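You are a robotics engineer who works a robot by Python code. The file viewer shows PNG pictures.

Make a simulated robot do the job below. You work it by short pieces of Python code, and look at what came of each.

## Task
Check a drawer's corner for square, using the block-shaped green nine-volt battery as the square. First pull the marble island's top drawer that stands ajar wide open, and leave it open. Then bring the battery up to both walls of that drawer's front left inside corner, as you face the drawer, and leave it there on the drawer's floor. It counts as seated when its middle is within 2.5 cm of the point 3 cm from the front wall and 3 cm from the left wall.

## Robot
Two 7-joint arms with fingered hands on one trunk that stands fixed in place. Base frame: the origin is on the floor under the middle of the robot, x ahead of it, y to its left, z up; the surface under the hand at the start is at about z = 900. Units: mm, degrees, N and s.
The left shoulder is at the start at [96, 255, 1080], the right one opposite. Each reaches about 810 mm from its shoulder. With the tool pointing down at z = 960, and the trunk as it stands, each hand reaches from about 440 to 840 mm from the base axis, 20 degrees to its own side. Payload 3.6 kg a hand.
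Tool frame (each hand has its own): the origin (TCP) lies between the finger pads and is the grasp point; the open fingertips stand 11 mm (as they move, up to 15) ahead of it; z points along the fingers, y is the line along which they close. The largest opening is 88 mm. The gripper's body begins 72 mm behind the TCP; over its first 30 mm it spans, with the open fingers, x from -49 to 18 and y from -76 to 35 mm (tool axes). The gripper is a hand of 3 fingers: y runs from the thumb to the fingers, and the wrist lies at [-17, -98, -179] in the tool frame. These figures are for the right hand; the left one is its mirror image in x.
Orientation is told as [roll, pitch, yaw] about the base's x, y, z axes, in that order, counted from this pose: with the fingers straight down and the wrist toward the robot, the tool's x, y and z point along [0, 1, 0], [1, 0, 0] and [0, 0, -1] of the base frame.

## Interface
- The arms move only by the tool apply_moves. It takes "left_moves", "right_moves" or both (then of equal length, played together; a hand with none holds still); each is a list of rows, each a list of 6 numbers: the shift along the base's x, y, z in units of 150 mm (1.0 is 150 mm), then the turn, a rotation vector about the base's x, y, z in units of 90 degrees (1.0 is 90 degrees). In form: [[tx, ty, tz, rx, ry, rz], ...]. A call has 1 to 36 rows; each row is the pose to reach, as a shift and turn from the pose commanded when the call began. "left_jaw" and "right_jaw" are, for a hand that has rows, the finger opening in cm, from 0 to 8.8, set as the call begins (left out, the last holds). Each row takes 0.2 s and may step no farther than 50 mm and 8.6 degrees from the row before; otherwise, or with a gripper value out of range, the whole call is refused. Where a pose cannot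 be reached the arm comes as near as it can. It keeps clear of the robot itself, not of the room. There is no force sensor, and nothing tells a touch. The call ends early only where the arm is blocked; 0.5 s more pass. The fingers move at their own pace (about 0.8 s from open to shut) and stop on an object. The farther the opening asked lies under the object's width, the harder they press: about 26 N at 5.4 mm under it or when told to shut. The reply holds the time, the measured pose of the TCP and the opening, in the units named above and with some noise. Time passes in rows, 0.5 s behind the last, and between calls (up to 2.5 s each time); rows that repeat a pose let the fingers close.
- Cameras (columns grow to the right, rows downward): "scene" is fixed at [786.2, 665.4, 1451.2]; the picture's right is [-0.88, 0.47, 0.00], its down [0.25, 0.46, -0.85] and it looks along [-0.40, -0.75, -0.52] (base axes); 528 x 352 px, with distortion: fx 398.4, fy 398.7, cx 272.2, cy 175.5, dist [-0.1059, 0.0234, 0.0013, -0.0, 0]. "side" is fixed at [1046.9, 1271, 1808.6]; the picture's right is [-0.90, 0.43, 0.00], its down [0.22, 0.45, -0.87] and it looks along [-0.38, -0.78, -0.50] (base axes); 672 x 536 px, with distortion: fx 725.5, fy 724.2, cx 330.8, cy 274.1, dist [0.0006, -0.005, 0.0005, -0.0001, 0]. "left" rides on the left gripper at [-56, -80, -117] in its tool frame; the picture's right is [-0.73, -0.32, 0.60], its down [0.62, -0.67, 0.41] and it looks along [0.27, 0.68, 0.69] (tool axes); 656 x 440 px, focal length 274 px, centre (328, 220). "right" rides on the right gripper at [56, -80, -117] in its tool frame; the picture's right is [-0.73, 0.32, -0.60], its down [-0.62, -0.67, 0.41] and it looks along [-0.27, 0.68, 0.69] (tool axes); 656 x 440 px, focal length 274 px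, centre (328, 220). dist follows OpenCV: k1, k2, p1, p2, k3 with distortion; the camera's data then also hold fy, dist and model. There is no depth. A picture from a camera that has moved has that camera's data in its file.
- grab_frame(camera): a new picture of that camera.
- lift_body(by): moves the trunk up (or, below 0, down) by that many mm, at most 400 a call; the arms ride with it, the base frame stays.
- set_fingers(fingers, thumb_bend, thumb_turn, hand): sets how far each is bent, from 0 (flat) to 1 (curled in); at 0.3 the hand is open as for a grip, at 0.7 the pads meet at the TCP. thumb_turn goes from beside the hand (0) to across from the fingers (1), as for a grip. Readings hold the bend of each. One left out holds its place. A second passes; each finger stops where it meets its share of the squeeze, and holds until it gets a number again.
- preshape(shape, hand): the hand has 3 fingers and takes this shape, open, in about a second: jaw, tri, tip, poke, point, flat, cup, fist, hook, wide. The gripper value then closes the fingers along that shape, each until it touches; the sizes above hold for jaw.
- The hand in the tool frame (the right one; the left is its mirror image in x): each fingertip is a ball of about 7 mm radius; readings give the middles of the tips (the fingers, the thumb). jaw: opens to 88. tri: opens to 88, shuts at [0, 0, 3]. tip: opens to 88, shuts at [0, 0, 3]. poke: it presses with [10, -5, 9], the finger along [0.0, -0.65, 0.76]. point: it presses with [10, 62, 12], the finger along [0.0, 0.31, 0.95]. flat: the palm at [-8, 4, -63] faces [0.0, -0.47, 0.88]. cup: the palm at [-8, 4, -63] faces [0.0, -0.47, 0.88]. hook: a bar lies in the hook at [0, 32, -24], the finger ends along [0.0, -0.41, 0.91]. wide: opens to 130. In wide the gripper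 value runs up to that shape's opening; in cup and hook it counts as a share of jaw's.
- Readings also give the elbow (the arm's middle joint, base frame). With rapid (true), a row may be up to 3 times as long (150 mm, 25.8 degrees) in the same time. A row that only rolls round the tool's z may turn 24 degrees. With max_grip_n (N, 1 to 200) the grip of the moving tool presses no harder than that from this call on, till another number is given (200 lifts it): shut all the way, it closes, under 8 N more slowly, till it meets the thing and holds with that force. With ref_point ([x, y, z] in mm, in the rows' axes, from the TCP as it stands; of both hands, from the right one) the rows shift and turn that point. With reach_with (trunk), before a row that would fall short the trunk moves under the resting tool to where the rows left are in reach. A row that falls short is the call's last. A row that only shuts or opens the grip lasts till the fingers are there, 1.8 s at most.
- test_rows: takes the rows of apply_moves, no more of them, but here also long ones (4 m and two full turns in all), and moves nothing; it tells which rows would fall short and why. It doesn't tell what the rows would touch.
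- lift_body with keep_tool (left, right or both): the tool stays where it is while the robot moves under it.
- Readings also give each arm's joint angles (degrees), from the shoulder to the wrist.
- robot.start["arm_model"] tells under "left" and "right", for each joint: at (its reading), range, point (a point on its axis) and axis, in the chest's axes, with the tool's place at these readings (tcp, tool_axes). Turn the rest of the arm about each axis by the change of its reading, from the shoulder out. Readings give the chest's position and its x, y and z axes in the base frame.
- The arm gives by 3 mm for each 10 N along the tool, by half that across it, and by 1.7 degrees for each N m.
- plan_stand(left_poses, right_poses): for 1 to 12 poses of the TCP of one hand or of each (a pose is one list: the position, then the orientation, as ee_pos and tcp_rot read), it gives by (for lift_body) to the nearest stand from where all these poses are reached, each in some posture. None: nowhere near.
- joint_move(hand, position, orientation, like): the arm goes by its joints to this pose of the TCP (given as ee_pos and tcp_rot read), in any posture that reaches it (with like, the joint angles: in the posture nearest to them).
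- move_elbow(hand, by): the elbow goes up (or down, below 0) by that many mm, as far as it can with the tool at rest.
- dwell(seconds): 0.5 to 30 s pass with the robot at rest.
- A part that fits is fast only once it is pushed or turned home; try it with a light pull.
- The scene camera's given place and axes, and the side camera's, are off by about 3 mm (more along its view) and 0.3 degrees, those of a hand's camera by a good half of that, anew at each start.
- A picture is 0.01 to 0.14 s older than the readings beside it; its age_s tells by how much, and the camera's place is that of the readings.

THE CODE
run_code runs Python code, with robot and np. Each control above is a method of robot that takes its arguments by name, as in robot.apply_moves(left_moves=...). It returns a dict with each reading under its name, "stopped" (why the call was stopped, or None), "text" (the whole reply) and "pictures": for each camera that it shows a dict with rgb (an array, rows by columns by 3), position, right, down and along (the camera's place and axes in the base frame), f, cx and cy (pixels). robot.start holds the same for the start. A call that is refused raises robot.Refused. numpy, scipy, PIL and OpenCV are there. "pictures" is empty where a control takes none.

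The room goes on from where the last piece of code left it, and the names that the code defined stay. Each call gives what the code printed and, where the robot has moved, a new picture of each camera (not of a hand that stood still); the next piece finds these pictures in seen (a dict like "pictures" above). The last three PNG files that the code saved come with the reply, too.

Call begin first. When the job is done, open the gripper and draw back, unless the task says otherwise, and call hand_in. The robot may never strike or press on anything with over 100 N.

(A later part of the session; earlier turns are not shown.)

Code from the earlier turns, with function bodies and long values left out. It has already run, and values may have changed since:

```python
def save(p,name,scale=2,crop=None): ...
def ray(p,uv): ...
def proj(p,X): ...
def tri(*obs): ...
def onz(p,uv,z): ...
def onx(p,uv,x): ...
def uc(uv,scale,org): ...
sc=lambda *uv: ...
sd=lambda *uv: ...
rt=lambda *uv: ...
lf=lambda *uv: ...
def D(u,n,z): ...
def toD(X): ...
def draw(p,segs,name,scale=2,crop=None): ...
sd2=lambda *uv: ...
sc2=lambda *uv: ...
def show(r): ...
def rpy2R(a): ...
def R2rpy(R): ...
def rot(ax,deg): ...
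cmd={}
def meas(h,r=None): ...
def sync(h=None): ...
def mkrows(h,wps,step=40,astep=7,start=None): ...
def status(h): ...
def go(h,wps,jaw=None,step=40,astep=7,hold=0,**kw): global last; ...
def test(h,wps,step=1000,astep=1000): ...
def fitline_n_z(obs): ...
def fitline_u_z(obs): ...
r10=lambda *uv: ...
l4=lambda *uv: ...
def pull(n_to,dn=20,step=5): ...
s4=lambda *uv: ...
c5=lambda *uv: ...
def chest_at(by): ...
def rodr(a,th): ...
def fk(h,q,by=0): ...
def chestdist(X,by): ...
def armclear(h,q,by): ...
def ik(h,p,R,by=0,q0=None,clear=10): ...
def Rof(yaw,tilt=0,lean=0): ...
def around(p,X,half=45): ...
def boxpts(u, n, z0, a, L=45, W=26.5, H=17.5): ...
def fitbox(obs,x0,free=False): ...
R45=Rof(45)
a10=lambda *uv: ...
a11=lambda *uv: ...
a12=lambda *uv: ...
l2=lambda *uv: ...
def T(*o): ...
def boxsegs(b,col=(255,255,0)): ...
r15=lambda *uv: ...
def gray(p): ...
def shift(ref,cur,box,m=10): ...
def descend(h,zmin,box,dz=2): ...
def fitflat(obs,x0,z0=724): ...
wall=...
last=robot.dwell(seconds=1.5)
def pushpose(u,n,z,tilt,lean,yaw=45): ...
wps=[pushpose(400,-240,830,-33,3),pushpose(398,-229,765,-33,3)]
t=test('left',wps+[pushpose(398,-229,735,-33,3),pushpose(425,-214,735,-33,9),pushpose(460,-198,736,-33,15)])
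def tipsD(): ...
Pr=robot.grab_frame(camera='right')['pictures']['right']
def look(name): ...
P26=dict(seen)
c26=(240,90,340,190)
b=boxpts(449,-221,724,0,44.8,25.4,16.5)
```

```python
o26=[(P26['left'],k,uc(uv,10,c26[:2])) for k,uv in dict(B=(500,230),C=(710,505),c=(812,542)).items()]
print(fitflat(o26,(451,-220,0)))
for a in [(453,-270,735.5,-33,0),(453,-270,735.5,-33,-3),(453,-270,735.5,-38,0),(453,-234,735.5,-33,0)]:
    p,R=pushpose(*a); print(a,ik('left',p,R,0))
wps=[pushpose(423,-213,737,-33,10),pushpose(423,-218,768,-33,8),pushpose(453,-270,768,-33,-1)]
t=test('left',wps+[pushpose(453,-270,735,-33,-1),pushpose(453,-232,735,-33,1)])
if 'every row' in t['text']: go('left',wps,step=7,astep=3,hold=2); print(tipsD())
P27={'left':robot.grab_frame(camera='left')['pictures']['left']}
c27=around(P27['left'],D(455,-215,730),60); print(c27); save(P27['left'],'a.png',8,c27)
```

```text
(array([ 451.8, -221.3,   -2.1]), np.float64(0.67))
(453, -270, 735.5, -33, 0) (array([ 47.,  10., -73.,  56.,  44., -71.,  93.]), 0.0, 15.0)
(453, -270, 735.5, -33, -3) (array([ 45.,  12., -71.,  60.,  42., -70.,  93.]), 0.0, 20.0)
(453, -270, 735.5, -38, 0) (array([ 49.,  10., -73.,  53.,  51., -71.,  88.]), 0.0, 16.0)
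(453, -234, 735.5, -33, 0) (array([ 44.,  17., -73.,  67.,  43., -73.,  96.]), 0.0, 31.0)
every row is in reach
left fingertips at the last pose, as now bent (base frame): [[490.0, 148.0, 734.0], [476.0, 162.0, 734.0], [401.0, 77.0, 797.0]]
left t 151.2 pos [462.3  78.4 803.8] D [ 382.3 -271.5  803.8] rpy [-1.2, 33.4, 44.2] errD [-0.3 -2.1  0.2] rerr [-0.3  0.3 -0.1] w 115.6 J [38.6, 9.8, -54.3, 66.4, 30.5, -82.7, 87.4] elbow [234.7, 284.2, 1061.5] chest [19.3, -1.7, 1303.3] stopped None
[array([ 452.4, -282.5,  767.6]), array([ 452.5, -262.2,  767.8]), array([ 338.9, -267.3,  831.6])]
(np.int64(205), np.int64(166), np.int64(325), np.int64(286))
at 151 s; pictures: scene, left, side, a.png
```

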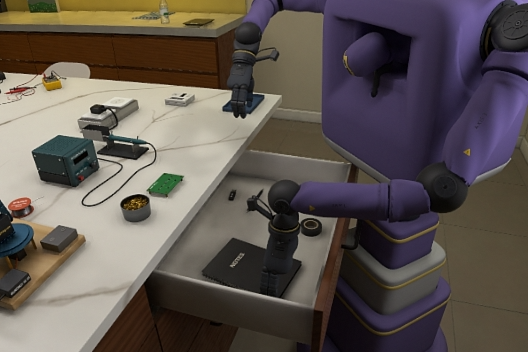

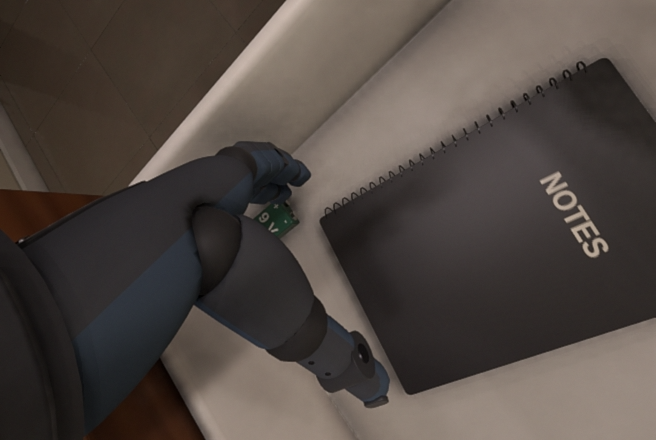

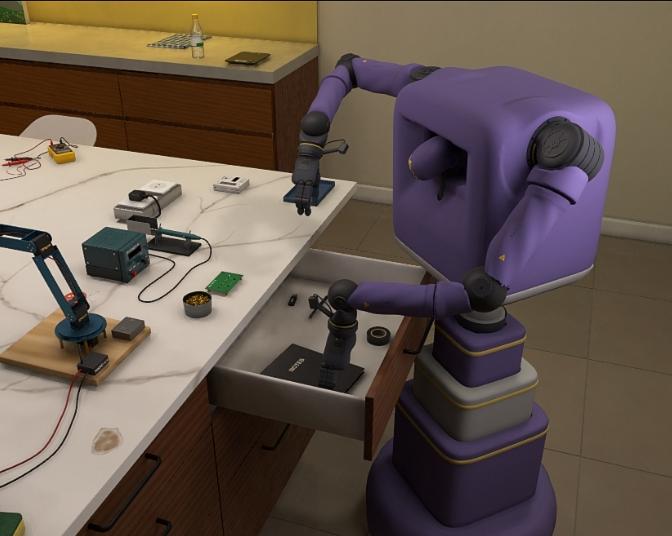

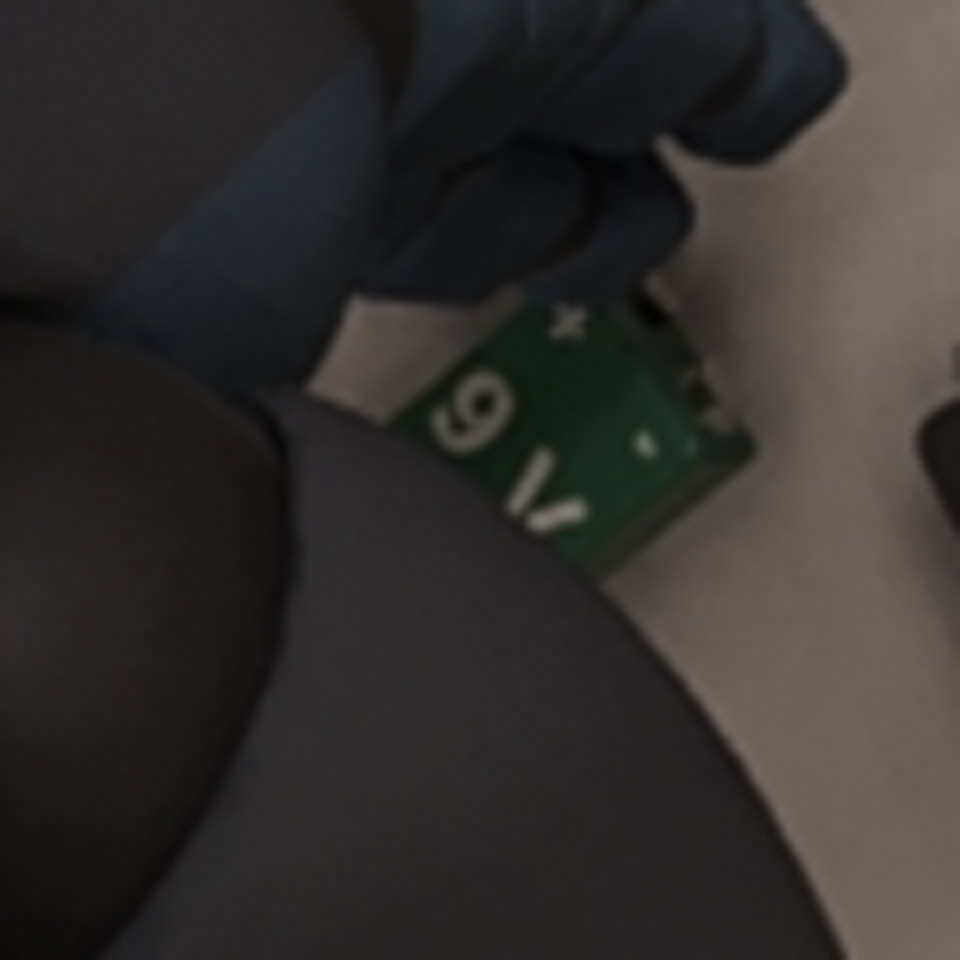

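```python
go('left',[pushpose(451.5,-270,734.5,-33,-1)],step=6,hold=1); print(tipsD())
go('left',[pushpose(451.5,-241,734.5,-33,1)],step=2.5,hold=2); print(tipsD(),last['left_fingertips'])
P28={'left':robot.grab_frame(camera='left')['pictures']['left']}; P28['right']=look('b.png')
c28=around(P28['left'],D(455,-205,730),60); print(c28)
draw(P28['left'],wall+boxsegs(boxpts(451.8,-199,724,-2,44.8,25.4,16.5)),'a.png',8,c28)
```

```text
left t 152.8 pos [457.4  79.1 768.6] D [ 379.4 -267.5  768.6] rpy [-1.1, 33.4, 44.3] errD [-1.7  1.8 -1.5] rerr [-0.2  0.3 -0.1] w 115.6 J [37.8, 7.3, -54.8, 58.5, 29.3, -76.5, 85.5] elbow [232.8, 270.5, 1057.1] chest [19.2, -1.7, 1303.3] stopped None
[array([ 449.5, -278.4,  732.3]), array([ 449.5, -258.1,  732.6]), array([ 336. , -263.4,  796.4])]
left t 155.7 pos [440.4  97.  770. ] D [ 380.  -242.8  770. ] rpy [1.1, 33.2, 45.4] errD [-1.1 -1.2 -0.1] rerr [-0.2  0.1 -0.2] w 115.6 J [35.4, 11.0, -54.7, 65.0, 29.1, -80.0, 86.5] elbow [216.8, 290.3, 1052.3] chest [19.2, -1.7, 1303.3] stopped None
[array([ 450.2, -252.7,  733.7]), array([ 450.3, -232.4,  734.6]), array([ 336.5, -239.5,  797.8])] [[-10.2, 78.6, -8.2], [10.1, 78.3, -8.7], [3.6, -51.6, 0.6]]
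(np.int64(197), np.int64(151), np.int64(317), np.int64(271))
at 156 s; pictures: scene, left, side, b.png, a.png
```

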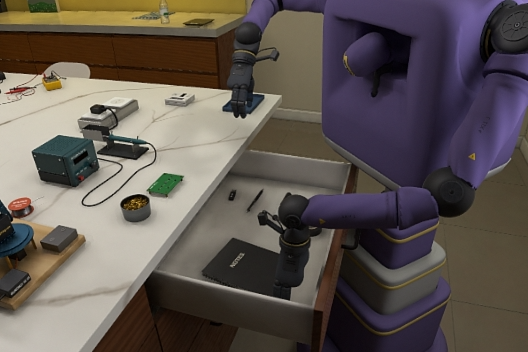

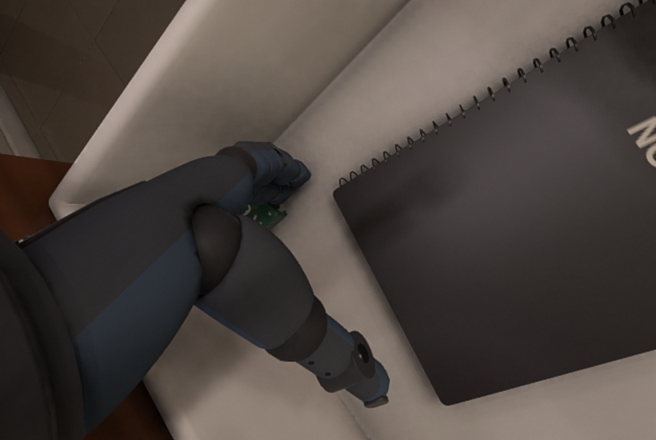

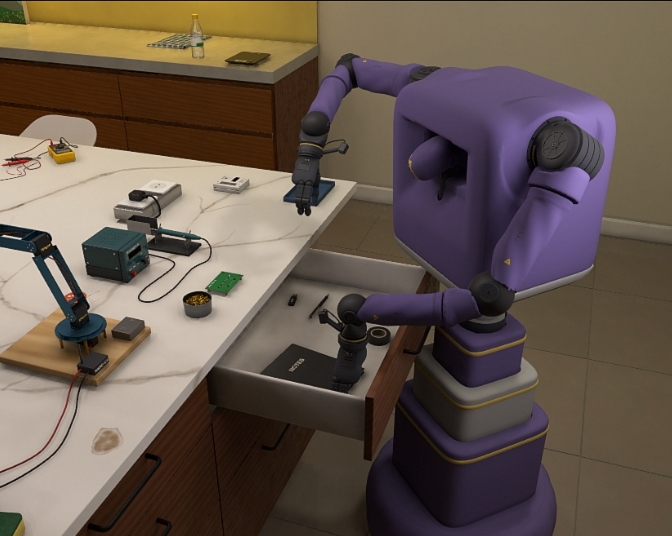

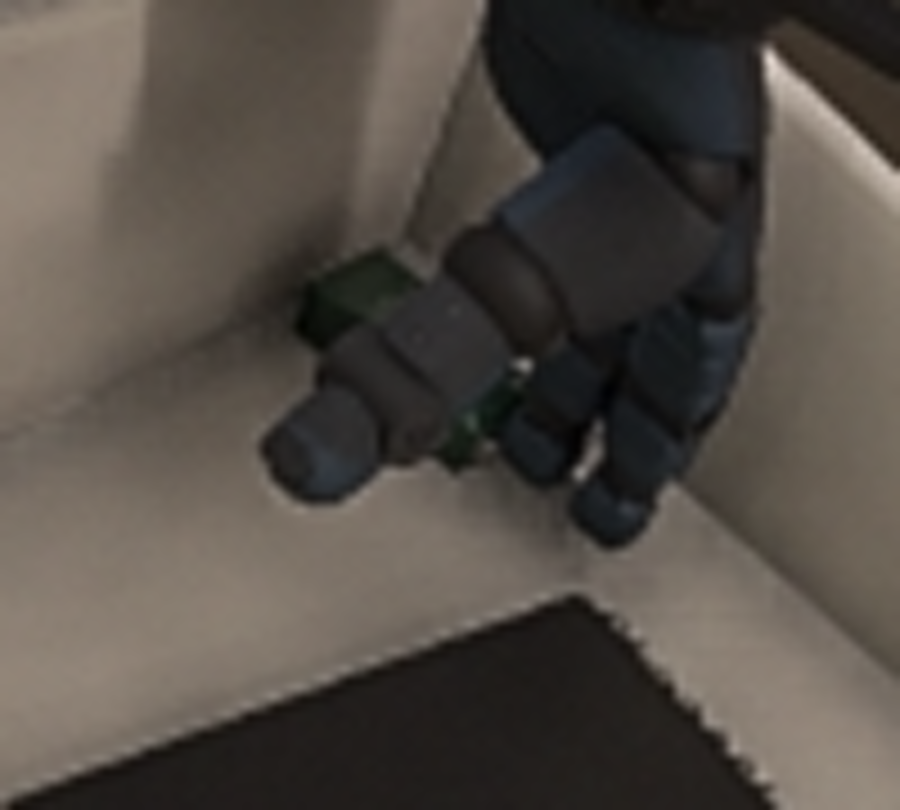

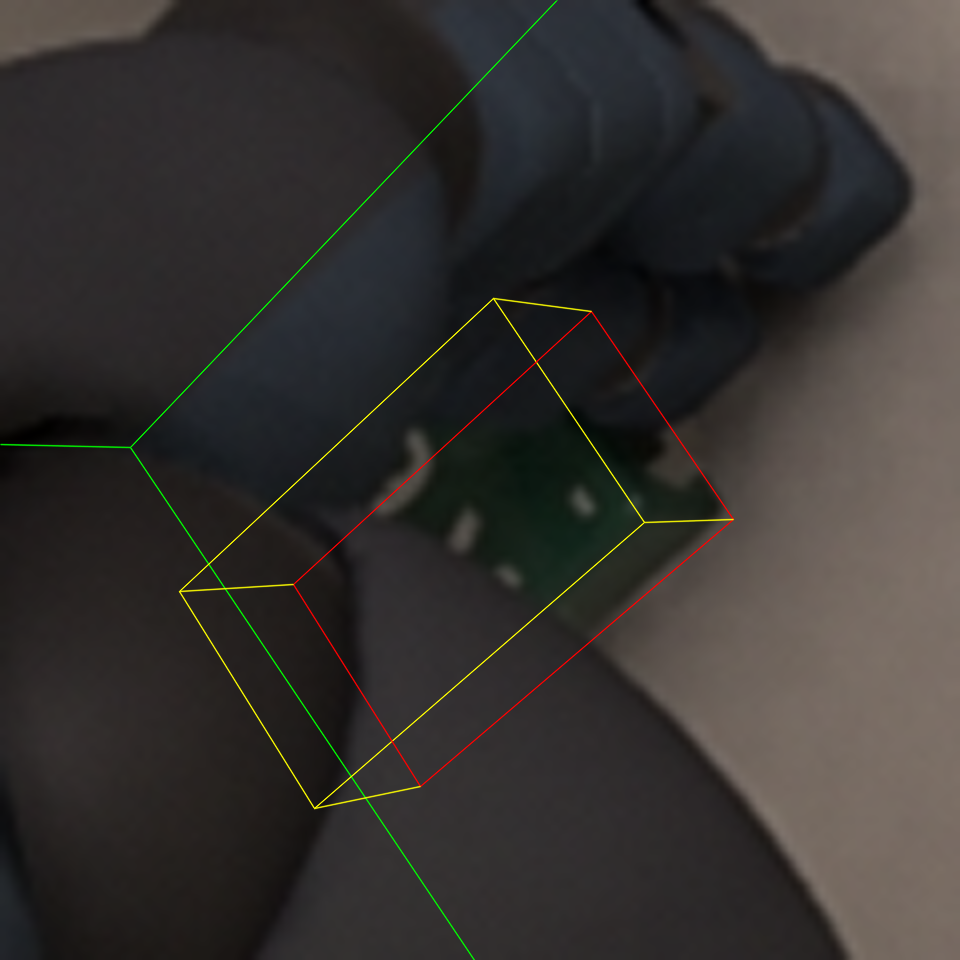

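```python
ref=P28['right']
for n in (-238,-236,-234,-232,-230.5):
    go('left',[pushpose(451.5,n,734.5,-33,1)],step=2,hold=2)
    cur=robot.grab_frame(camera='right')['pictures']['right']; cl=robot.grab_frame(camera='left')['pictures']['left']
    print('   ',n,tipsD()[1],last['left_fingertips'][1],'right shift',shift(ref,cur,(191,75,205,85),6),'left shift',shift(P28['left'],cl,(252,210,275,220),8))
    if toD(meas('left')[0]-cmd['left'][0])[1]<-3.5: break
look('a.png')
draw(cl,wall+boxsegs(boxpts(452,-191.7,724,0,44.8,25.4,16.5)),'b.png',8,c28)
```

```text
left t 156.6 pos [438.7  98.6 768.8] D [ 379.9 -240.5  768.8] rpy [1.0, 33.2, 45.4] errD [-1.2 -1.9 -1.3] rerr [-0.3  0.  -0.1] w 115.6 J [34.9, 11.5, -54.7, 65.9, 29.0, -80.2, 86.7] elbow [216.9, 293.7, 1051.3] chest [19.2, -1.7, 1303.3] stopped None
    -238 [ 450.2 -230.   733.4] [10.1, 78.3, -8.7] right shift (array([-0.8, -1. ]), 0.95) left shift (array([-0.5, -0.2]), 0.98)
left t 157.3 pos [437.3 101.6 769.9] D [ 381.1 -237.4  769.9] rpy [1.0, 33.2, 45.4] errD [-0.  -0.8 -0.2] rerr [-0.3  0.  -0.1] w 115.6 J [34.7, 11.8, -54.6, 66.4, 29.0, -80.3, 86.8] elbow [217.6, 296.9, 1051.3] chest [19.2, -1.6, 1303.3] stopped None
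    -236 [ 451.4 -226.9  734.5] [10.1, 78.3, -8.7] right shift (array([-1.2, -2. ]), 0.87) left shift (array([-0.5,  0. ]), 0.97)
left t 158.0 pos [436.8 102.9 770.1] D [ 381.6 -236.1  770.1] rpy [1.1, 33.2, 45.4] errD [ 0.5 -1.5 -0. ] rerr [-0.2  0.1 -0.2] w 115.6 J [34.4, 12.2, -54.6, 67.0, 29.0, -80.4, 86.8] elbow [216.5, 298.2, 1049.0] chest [19.2, -1.6, 1303.3] stopped None
    -234 [ 451.9 -225.7  734.7] [10.1, 78.3, -8.7] right shift (array([-1.8, -2.8]), 0.79) left shift (array([-0.8, -0.5]), 0.97)
left t 158.7 pos [434.7 103.9 770.2] D [ 380.8 -233.9  770.2] rpy [0.7, 33.1, 45.0] errD [-0.3 -1.3  0.1] rerr [-0.4 -0.2 -0.4] w 114.7 J [34.9, 13.1, -56.0, 67.9, 30.1, -80.1, 87.6] elbow [213.9, 301.8, 1049.2] chest [18.8, -1.6, 1302.3] stopped None
    -232 [ 451.3 -223.9  734.8] [10.1, 78.3, -8.7] right shift (array([-2.5, -3. ]), 0.77) left shift (array([ 0.2, -1.2]), 0.97)
left t 159.8 pos [433.5 103.9 770.3] D [ 380.  -233.1  770.3] rpy [0.6, 33.3, 44.5] errD [-1.1 -2.   0.2] rerr [-0.6 -0.1 -0.8] w 116.0 J [34.6, 13.5, -56.0, 68.6, 30.2, -80.0, 87.4] elbow [216.1, 302.0, 1049.1] chest [18.9, -1.9, 1302.4] stopped None
    -230.5 [ 450.4 -223.7  734.7] [10.1, 78.3, -8.7] right shift (array([-2.2, -3.2]), 0.77) left shift (array([-0.2, -3.2]), 0.96)
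at 160 s; pictures: scene, left, side, a.png, b.png
```

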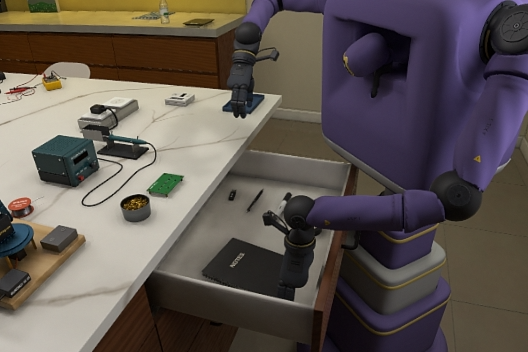

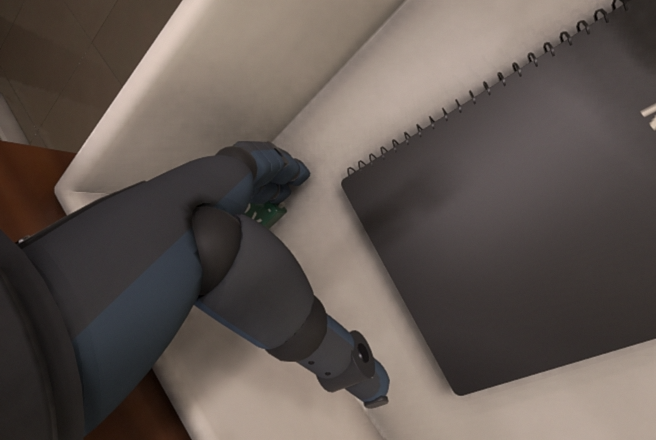

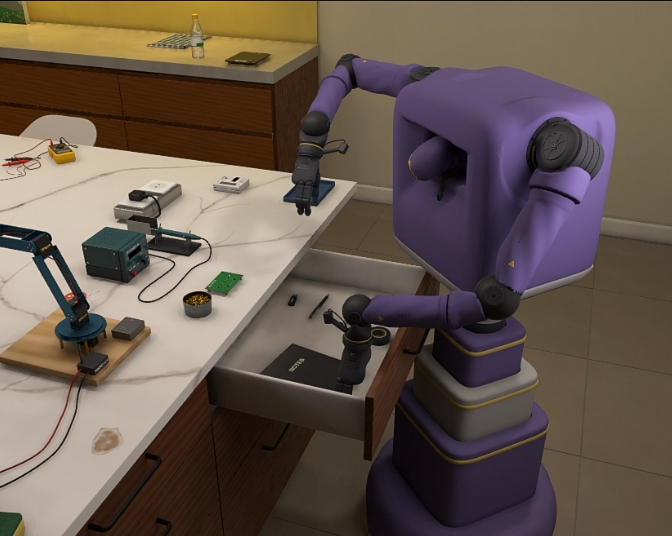

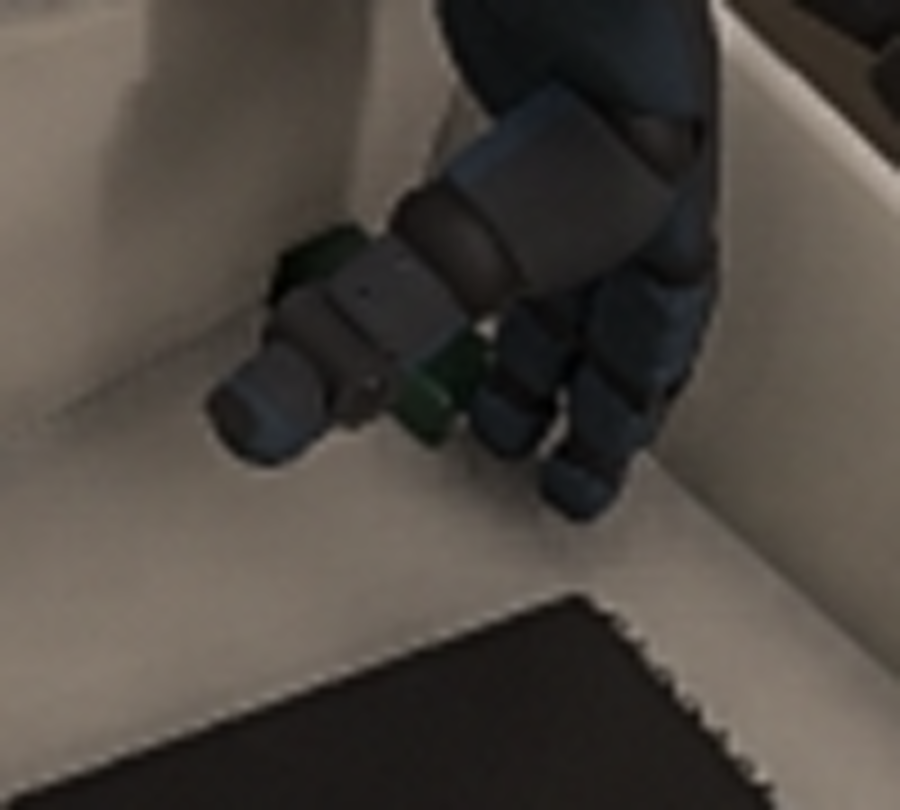

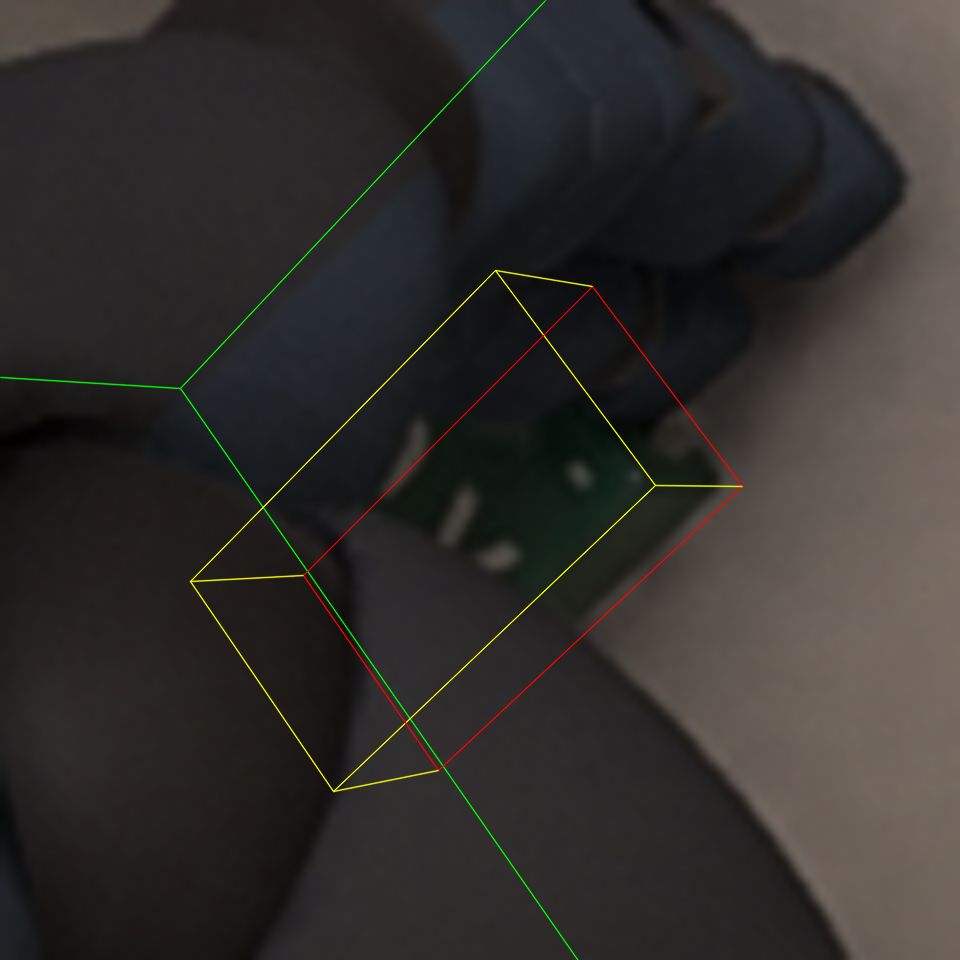

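```python
wps=[pushpose(451.5,-242,735,-33,1),pushpose(448,-244,768,-33,3),pushpose(422,-222,768,-33,14),pushpose(422,-195,760,-33,16)]
print(ik('left',*pushpose(422,-195,735.5,-33,16),0))
t=test('left',wps+[pushpose(422,-195,735,-33,16),pushpose(460,-195,735,-33,16)])
if 'every row' in t['text']: go('left',wps,step=6,astep=3,hold=2); print(tipsD())
look('a.png')
P29={k:robot.grab_frame(camera=k)['pictures'][k] for k in('left','scene')}
save(P29['scene'],'b.png',7,(240,180,380,330))
```

```text
(array([ 50.,  12., -85.,  62.,  52., -85., 100.]), 0.0, 19.0)
every row is in reach
left fingertips at the last pose, as now bent (base frame): [[468.0, 179.0, 731.0], [455.0, 193.0, 737.0], [391.0, 97.0, 796.0]]
left t 164.2 pos [393.2 104.  794.8] D [ 351.6 -204.5  794.8] rpy [19.0, 32.1, 55.2] errD [-0.   0.3  0.5] rerr [-0.4  0.4 -0. ] w 116.0 J [36.7, 9.7, -57.8, 69.4, 30.6, -99.2, 91.0] elbow [222.9, 281.6, 1053.3] chest [18.6, -1.6, 1302.4] stopped None
[array([ 421.6, -204.4,  756.8]), array([ 421.7, -185.1,  762.9]), array([ 308.2, -208.6,  822.7])]
at 164 s; pictures: scene, left, side, a.png, b.png
```

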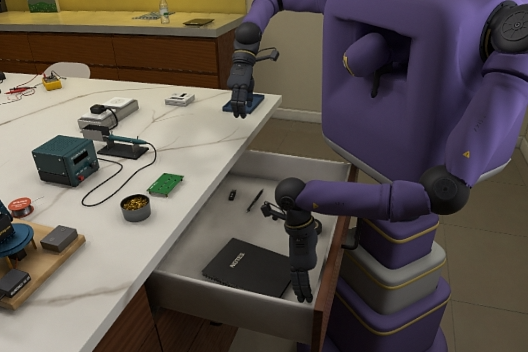

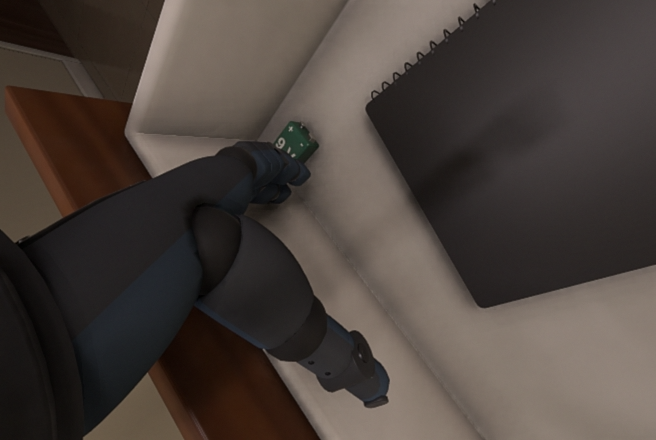

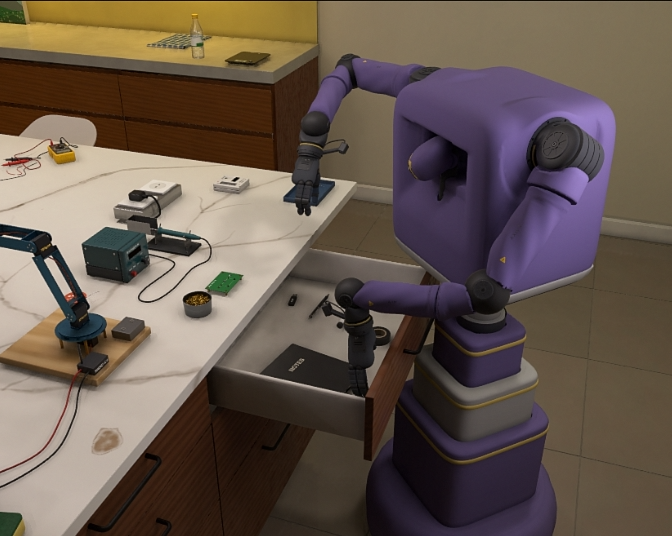

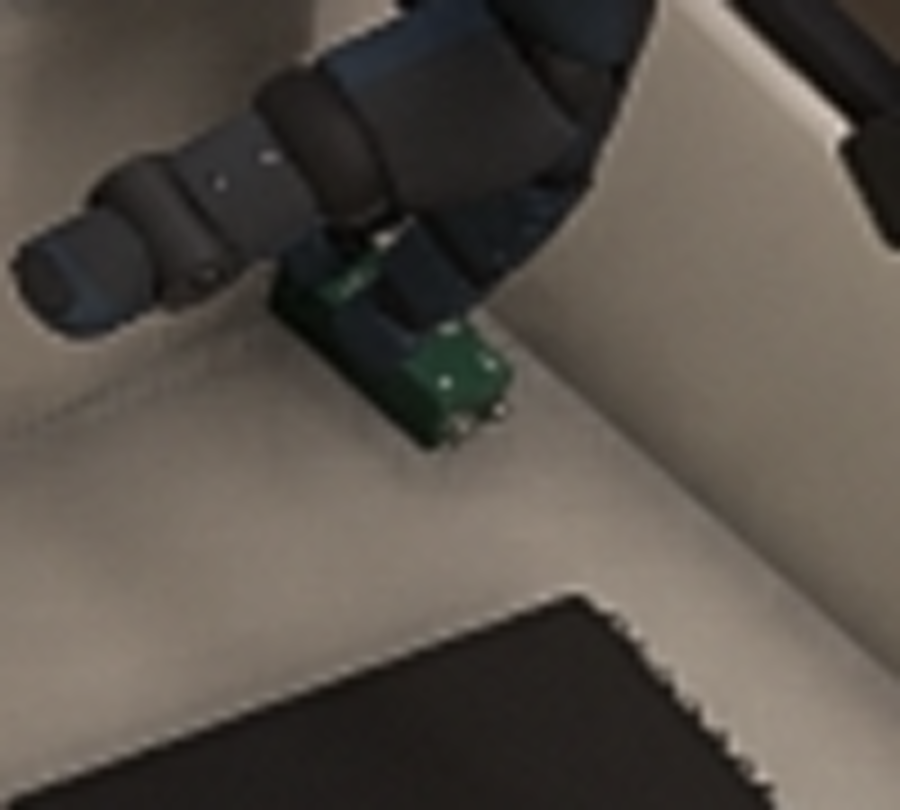

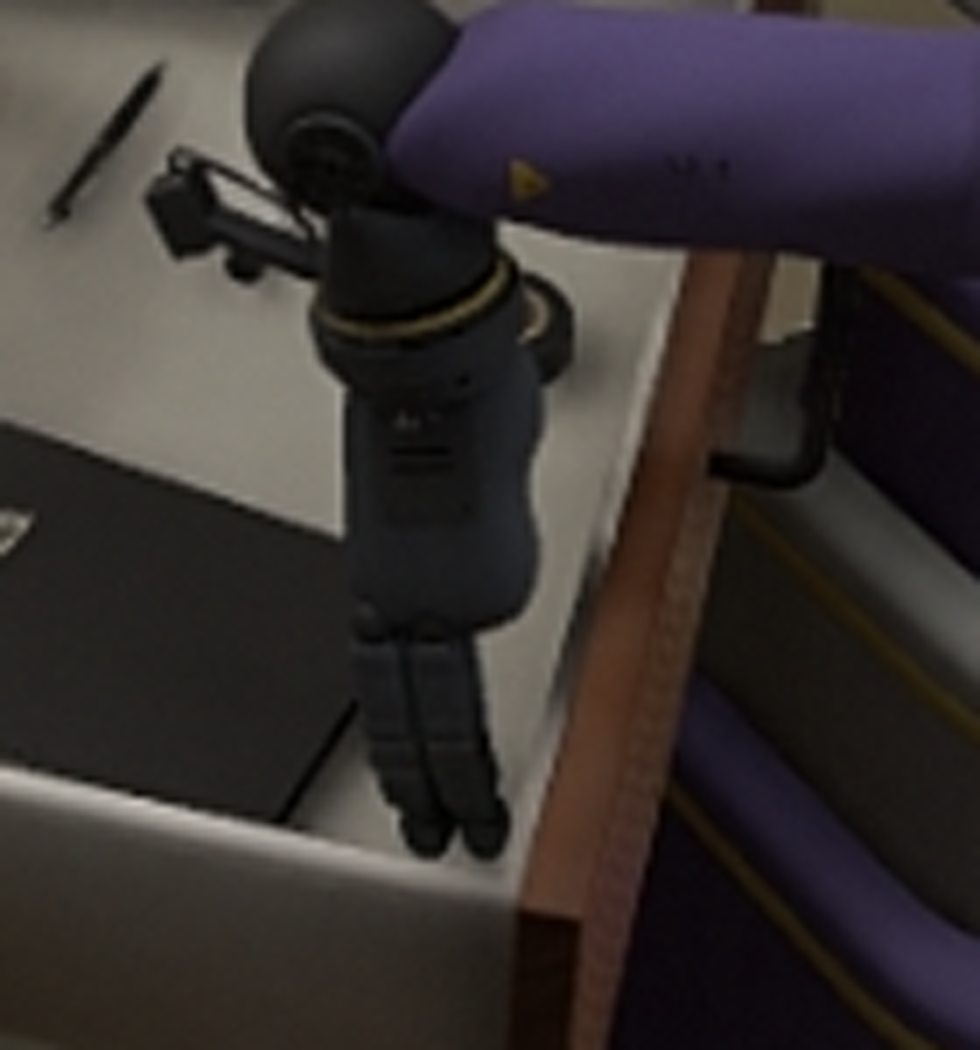

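```python
go('left',[pushpose(422,-195.5,736,-33,16)],step=5,hold=2); print(tipsD())
if not last['stopped'] and abs(toD(meas('left')[0]-cmd['left'][0])).max()<3.5:
    go('left',[pushpose(449,-194,736,-33,16)],step=2.5,hold=2); print(tipsD(),last['left_fingertips'])
P30={'left':robot.grab_frame(camera='left')['pictures']['left']}; P30['right']=look('b.png')
draw(P30['left'],wall+boxsegs(boxpts(471.5,-190.7,724,0,44.8,25.4,16.5)),'a.png',9,(230,90,340,200))
```

```text
left t 165.7 pos [393.4 102.9 769.3] D [ 350.9 -205.4  769.3] rpy [18.9, 32.1, 55.2] errD [-0.7 -0.1 -1. ] rerr [-0.4  0.3  0. ] w 116.0 J [36.4, 7.7, -58.4, 62.9, 29.4, -94.4, 89.4] elbow [224.1, 273.4, 1053.4] chest [18.5, -1.6, 1302.4] stopped None
[array([ 421. , -205.3,  731.3]), array([ 421. , -186. ,  737.4]), array([ 307.6, -209.6,  797.2])]
left t 168.6 pos [410.5 124.2 770.1] D [ 378.1 -202.4  770.1] rpy [19.1, 32.1, 55.3] errD [-0.5  1.3 -0.2] rerr [-0.3  0.5  0. ] w 116.0 J [38.0, 8.8, -57.1, 60.1, 30.2, -93.0, 86.1] elbow [229.0, 278.8, 1058.0] chest [18.6, -1.5, 1302.4] stopped None
[array([ 448.1, -202.2,  732.1]), array([ 448.2, -182.9,  738.3]), array([ 334.8, -206.7,  798. ])] [[-10.2, 78.6, -8.2], [10.1, 78.3, -8.7], [3.6, -51.6, 0.6]]
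at 169 s; pictures: scene, left, side, b.png, a.png
```

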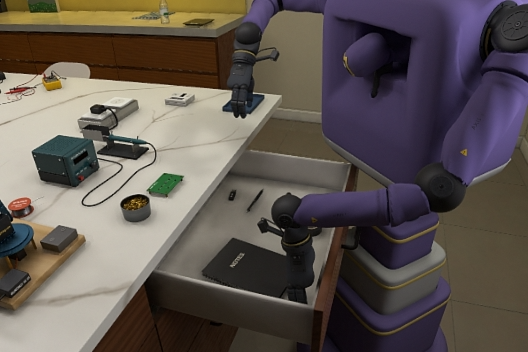

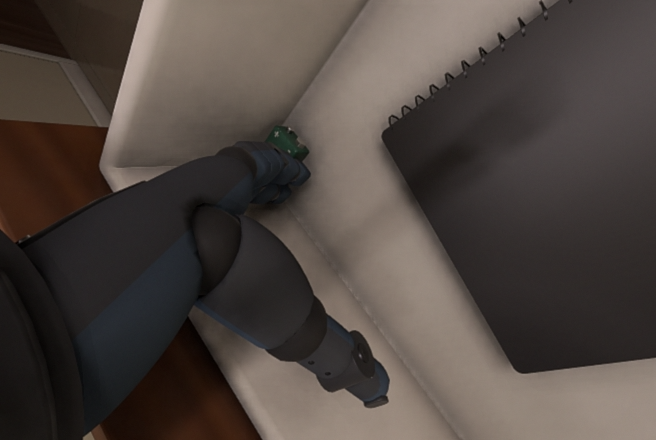

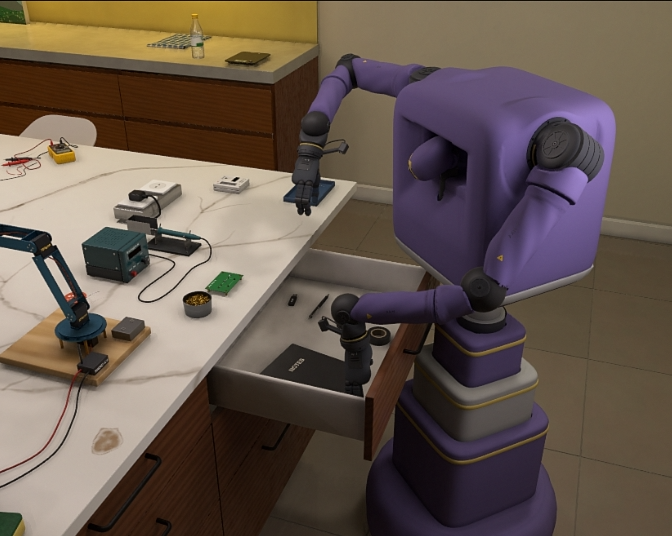

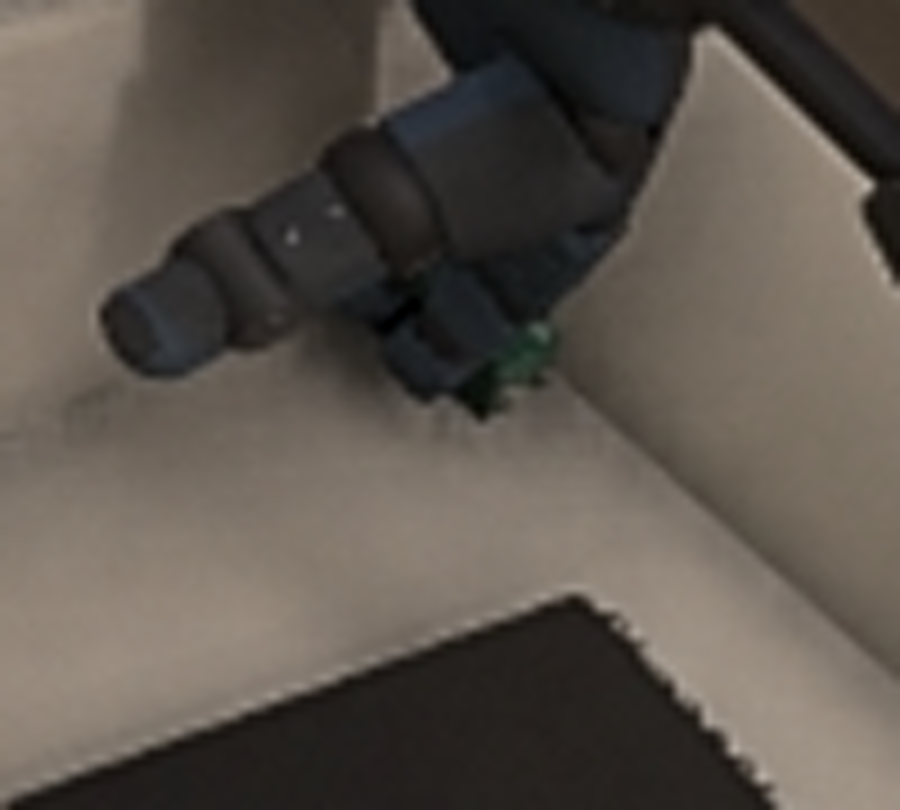

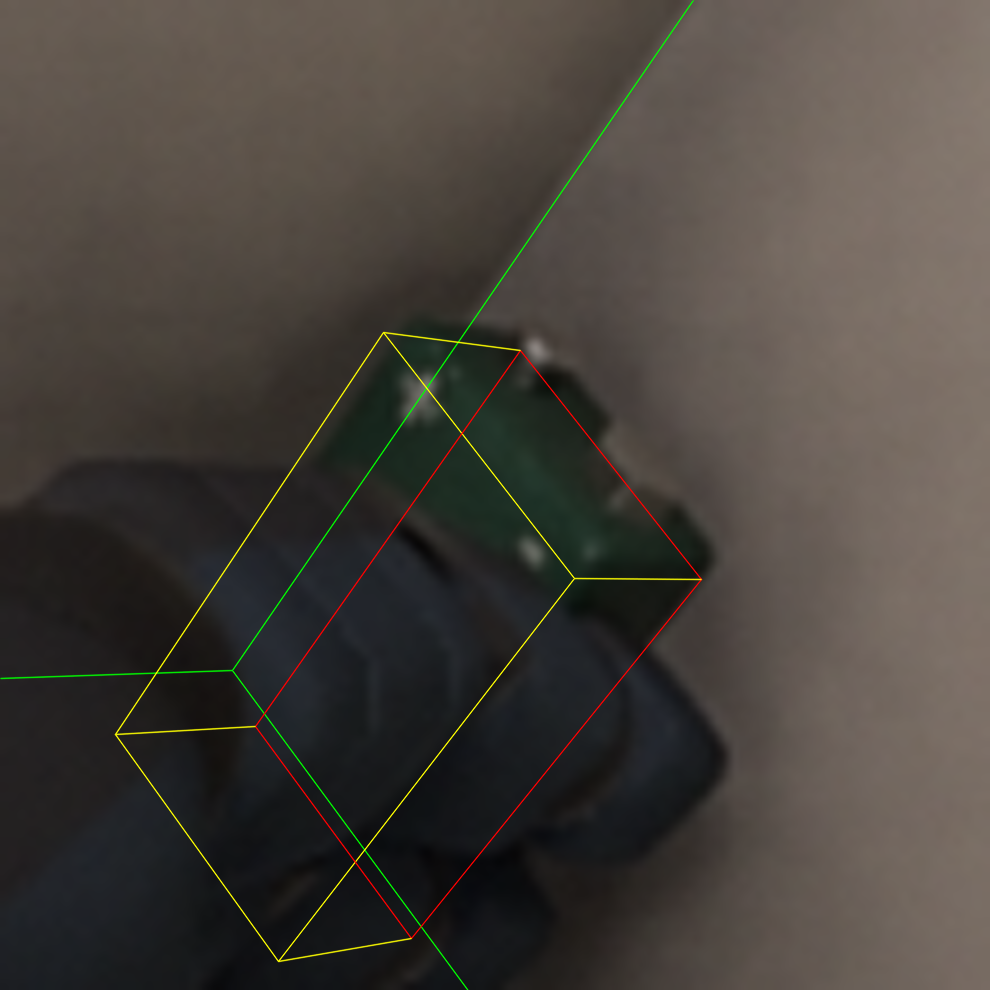

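```python
ref=P30['right']; refl=P30['left']
for u in (452,454,456,458,459.5):
    go('left',[pushpose(u,-194,736,-33,16)],step=2,hold=2)
    cur=robot.grab_frame(camera='right')['pictures']['right']; cl=robot.grab_frame(camera='left')['pictures']['left']
    sl=shift(refl,cl,(270,124,308,146),8); sf=shift(refl,cl,(296,163,316,188),8)
    print('   ',u,tipsD()[:2],last['left_fingertips'][:2],'right shift',shift(ref,cur,(213,87,224,97),6),'left batt',sl,'finger',sf)
    if np.linalg.norm(sl[0])>2.2: print('TOUCH');break
look('a.png')
draw(cl,wall+boxsegs(boxpts(477.3,-191.7,724,0,44.8,25.4,16.5)),'b.png',9,(230,90,340,200))
```

```text
left t 169.5 pos [413.8 124.7 770.8] D [ 380.8 -204.4  770.8] rpy [18.8, 32.1, 55.3] errD [-0.8 -0.6  0.5] rerr [-0.5  0.2  0.2] w 116.0 J [38.3, 8.8, -57.0, 59.7, 30.3, -92.9, 85.8] elbow [229.9, 278.5, 1060.4] chest [18.6, -1.6, 1302.4] stopped None
    452 [array([ 450.8, -204.2,  732.8]), array([ 450.8, -184.8,  738.9])] [[-10.2, 78.6, -8.2], [10.1, 78.3, -8.7]] right shift (array([ 0.2, -0.2]), 0.85) left batt (array([0.2, 0.5]), 0.98) finger (array([0., 0.]), 1.0)
left t 170.2 pos [414.  126.4 769.5] D [ 382.1 -203.4  769.5] rpy [18.8, 32.1, 55.3] errD [-1.5  0.4 -0.8] rerr [-0.5  0.2  0.2] w 116.0 J [38.4, 8.8, -57.0, 59.4, 30.4, -92.7, 85.5] elbow [229.9, 278.5, 1060.4] chest [18.6, -1.6, 1302.4] stopped None
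    454 [array([ 452.2, -203.1,  731.5]), array([ 452.2, -183.8,  737.6])] [[-10.2, 78.6, -8.2], [10.1, 78.3, -8.7]] right shift (array([ 0.8, -0.5]), 0.91) left batt (array([0. , 0.2]), 0.98) finger (array([0., 0.]), 1.0)
left t 170.9 pos [415.3 128.8 768.9] D [ 384.7 -202.6  768.9] rpy [18.8, 32.1, 55.3] errD [-0.9  1.2 -1.4] rerr [-0.5  0.2  0.2] w 116.0 J [38.5, 8.9, -56.9, 59.1, 30.4, -92.5, 85.3] elbow [235.1, 276.9, 1056.7] chest [18.6, -1.6, 1302.4] stopped None
    456 [array([ 454.8, -202.4,  730.9]), array([ 454.8, -183. ,  737. ])] [[-10.2, 78.6, -8.2], [10.1, 78.3, -8.7]] right shift (array([ 1.2, -1. ]), 0.89) left batt (array([0., 0.]), 0.97) finger (array([0., 0.]), 1.0)
left t 172.0 pos [415.  129.3 769.8] D [ 384.9 -202.   769.8] rpy [19.0, 32.2, 55.3] errD [-2.7  1.8 -0.5] rerr [-0.5  0.4  0.1] w 115.4 J [38.6, 8.9, -56.8, 58.8, 30.5, -92.4, 85.0] elbow [235.1, 276.9, 1056.7] chest [18.5, -1.7, 1302.3] stopped None
    458 [array([ 454.8, -201.8,  731.7]), array([ 454.9, -182.5,  737.8])] [[-10.2, 78.6, -8.2], [10.1, 78.3, -8.7]] right shift (array([ 1.2, -1. ]), 0.86) left batt (array([1.2, 1.5]), 0.96) finger (array([1.5, 1.2]), 0.99)
left t 173.0 pos [418.4 129.  769.7] D [ 387.1 -204.6  769.7] rpy [18.8, 31.9, 55.1] errD [-2.  -0.9 -0.6] rerr [-0.3  0.1 -0. ] w 114.0 J [38.7, 8.9, -56.8, 58.7, 30.2, -92.2, 85.1] elbow [234.9, 278.2, 1060.9] chest [18.4, -1.7, 1302.4] stopped None
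    459.5 [array([ 455.7, -203.1,  732.1]), array([ 455.7, -185.8,  737.3])] [[-8.7, 77.5, -7.1], [9.4, 77.3, -7.3]] right shift (array([ 1.2, -1. ]), 0.88) left batt (array([2.5, 4. ]), 0.95) finger (array([2.8, 3. ]), 0.99)
TOUCH
at 173 s; pictures: scene, left, side, a.png, b.png
```

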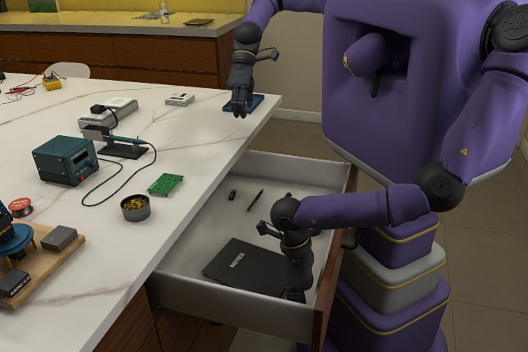

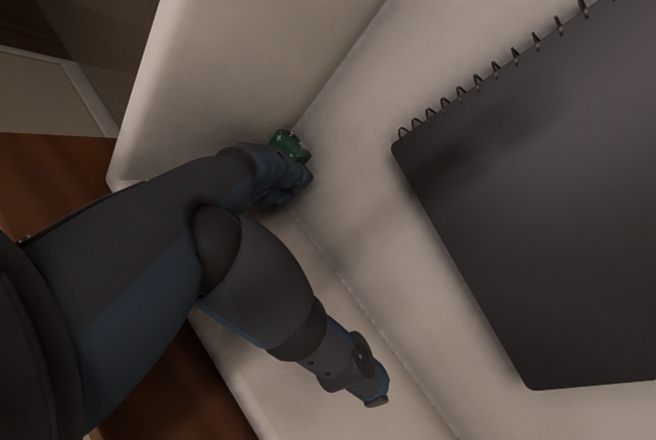

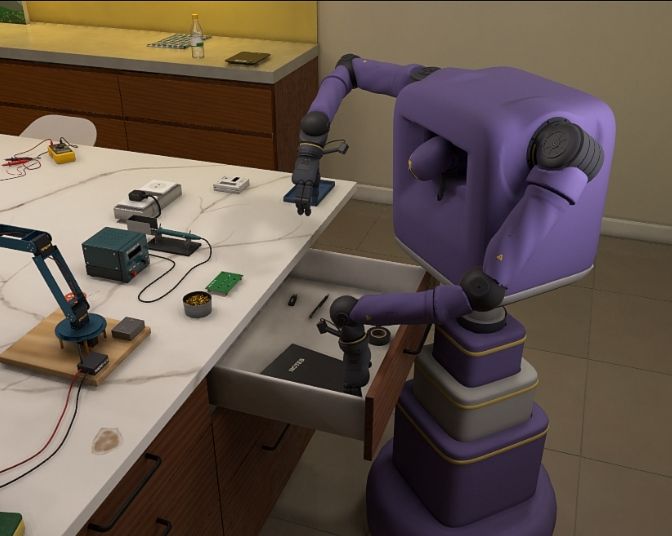

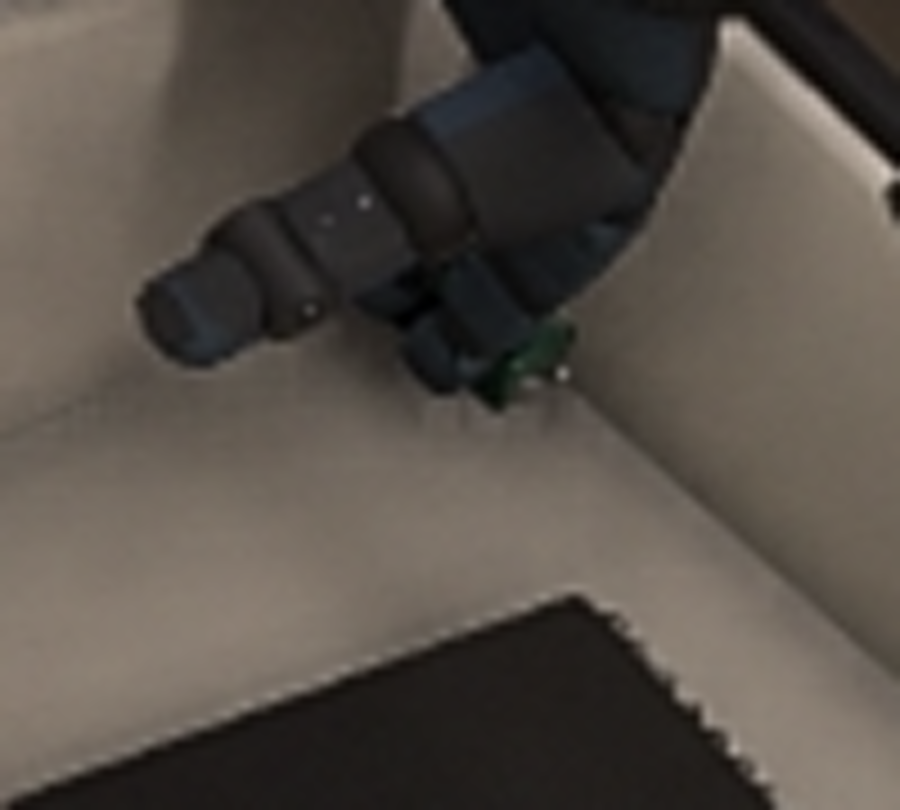

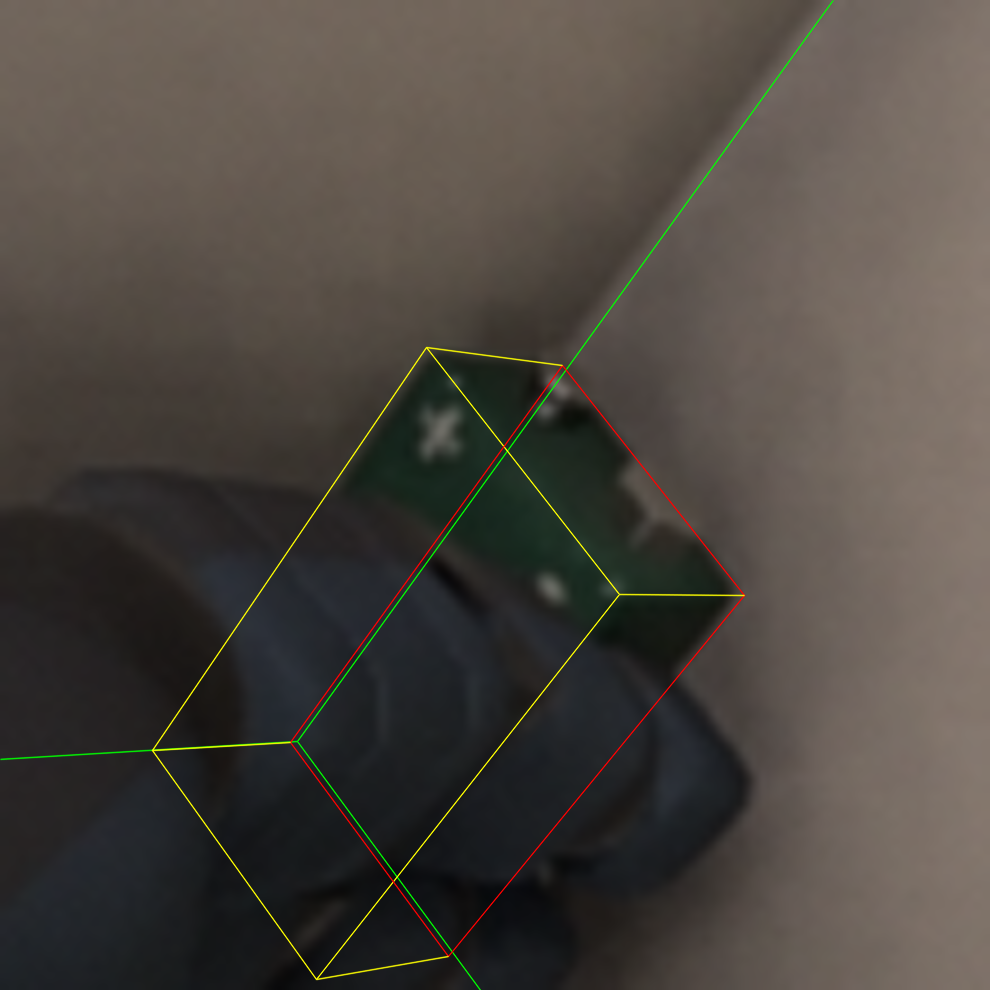

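```python
go('left',[pushpose(440,-196,738,-33,16),pushpose(430,-205,775,-33,14)],step=5,hold=1)
wps=[pushpose(425,-250,810,-20,3),(D(385,-265,830),R45)]
t=test('left',wps)
if 'every row' in t['text']: go('left',wps,step=12,astep=4,hold=2)
P31={k:robot.grab_frame(camera=k)['pictures'][k] for k in('left','right')}
c31=around(P31['left'],D(475,-190,730),45); print(c31); save(P31['left'],'a.png',11,c31)
save(P31['right'],'b.png',9,(160,50,260,140))
```

```text
left t 175.8 pos [405.6 101.8 807.8] D [ 358.8 -214.8  807.8] rpy [16.3, 32.3, 53.9] errD [-0.8 -1.2 -1.8] rerr [-0.5  0.1  0.1] w 115.7 J [37.8, 10.8, -57.5, 71.5, 31.6, -99.1, 91.1] elbow [228.5, 287.7, 1059.8] chest [19.4, -1.5, 1302.4] stopped None
every row is in reach
left fingertips at the last pose, as now bent (base frame): [[521.0, 132.0, 837.0], [507.0, 146.0, 837.0], [420.0, 51.0, 829.0]]
left t 178.4 pos [458.6  83.3 830.6] D [ 383.2 -265.4  830.6] rpy [0.0, 0.4, 44.7] errD [-1.8 -0.4  0.6] rerr [-0.3  0.3 -0.3] w 115.7 J [39.8, 8.7, -72.1, 78.2, 3.2, -96.4, 107.7] elbow [232.6, 272.6, 1060.2] chest [19.3, -1.3, 1303.0] stopped None
(np.int64(262), np.int64(226), np.int64(352), np.int64(316))
at 178 s; pictures: scene, left, side, a.png, b.png
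```

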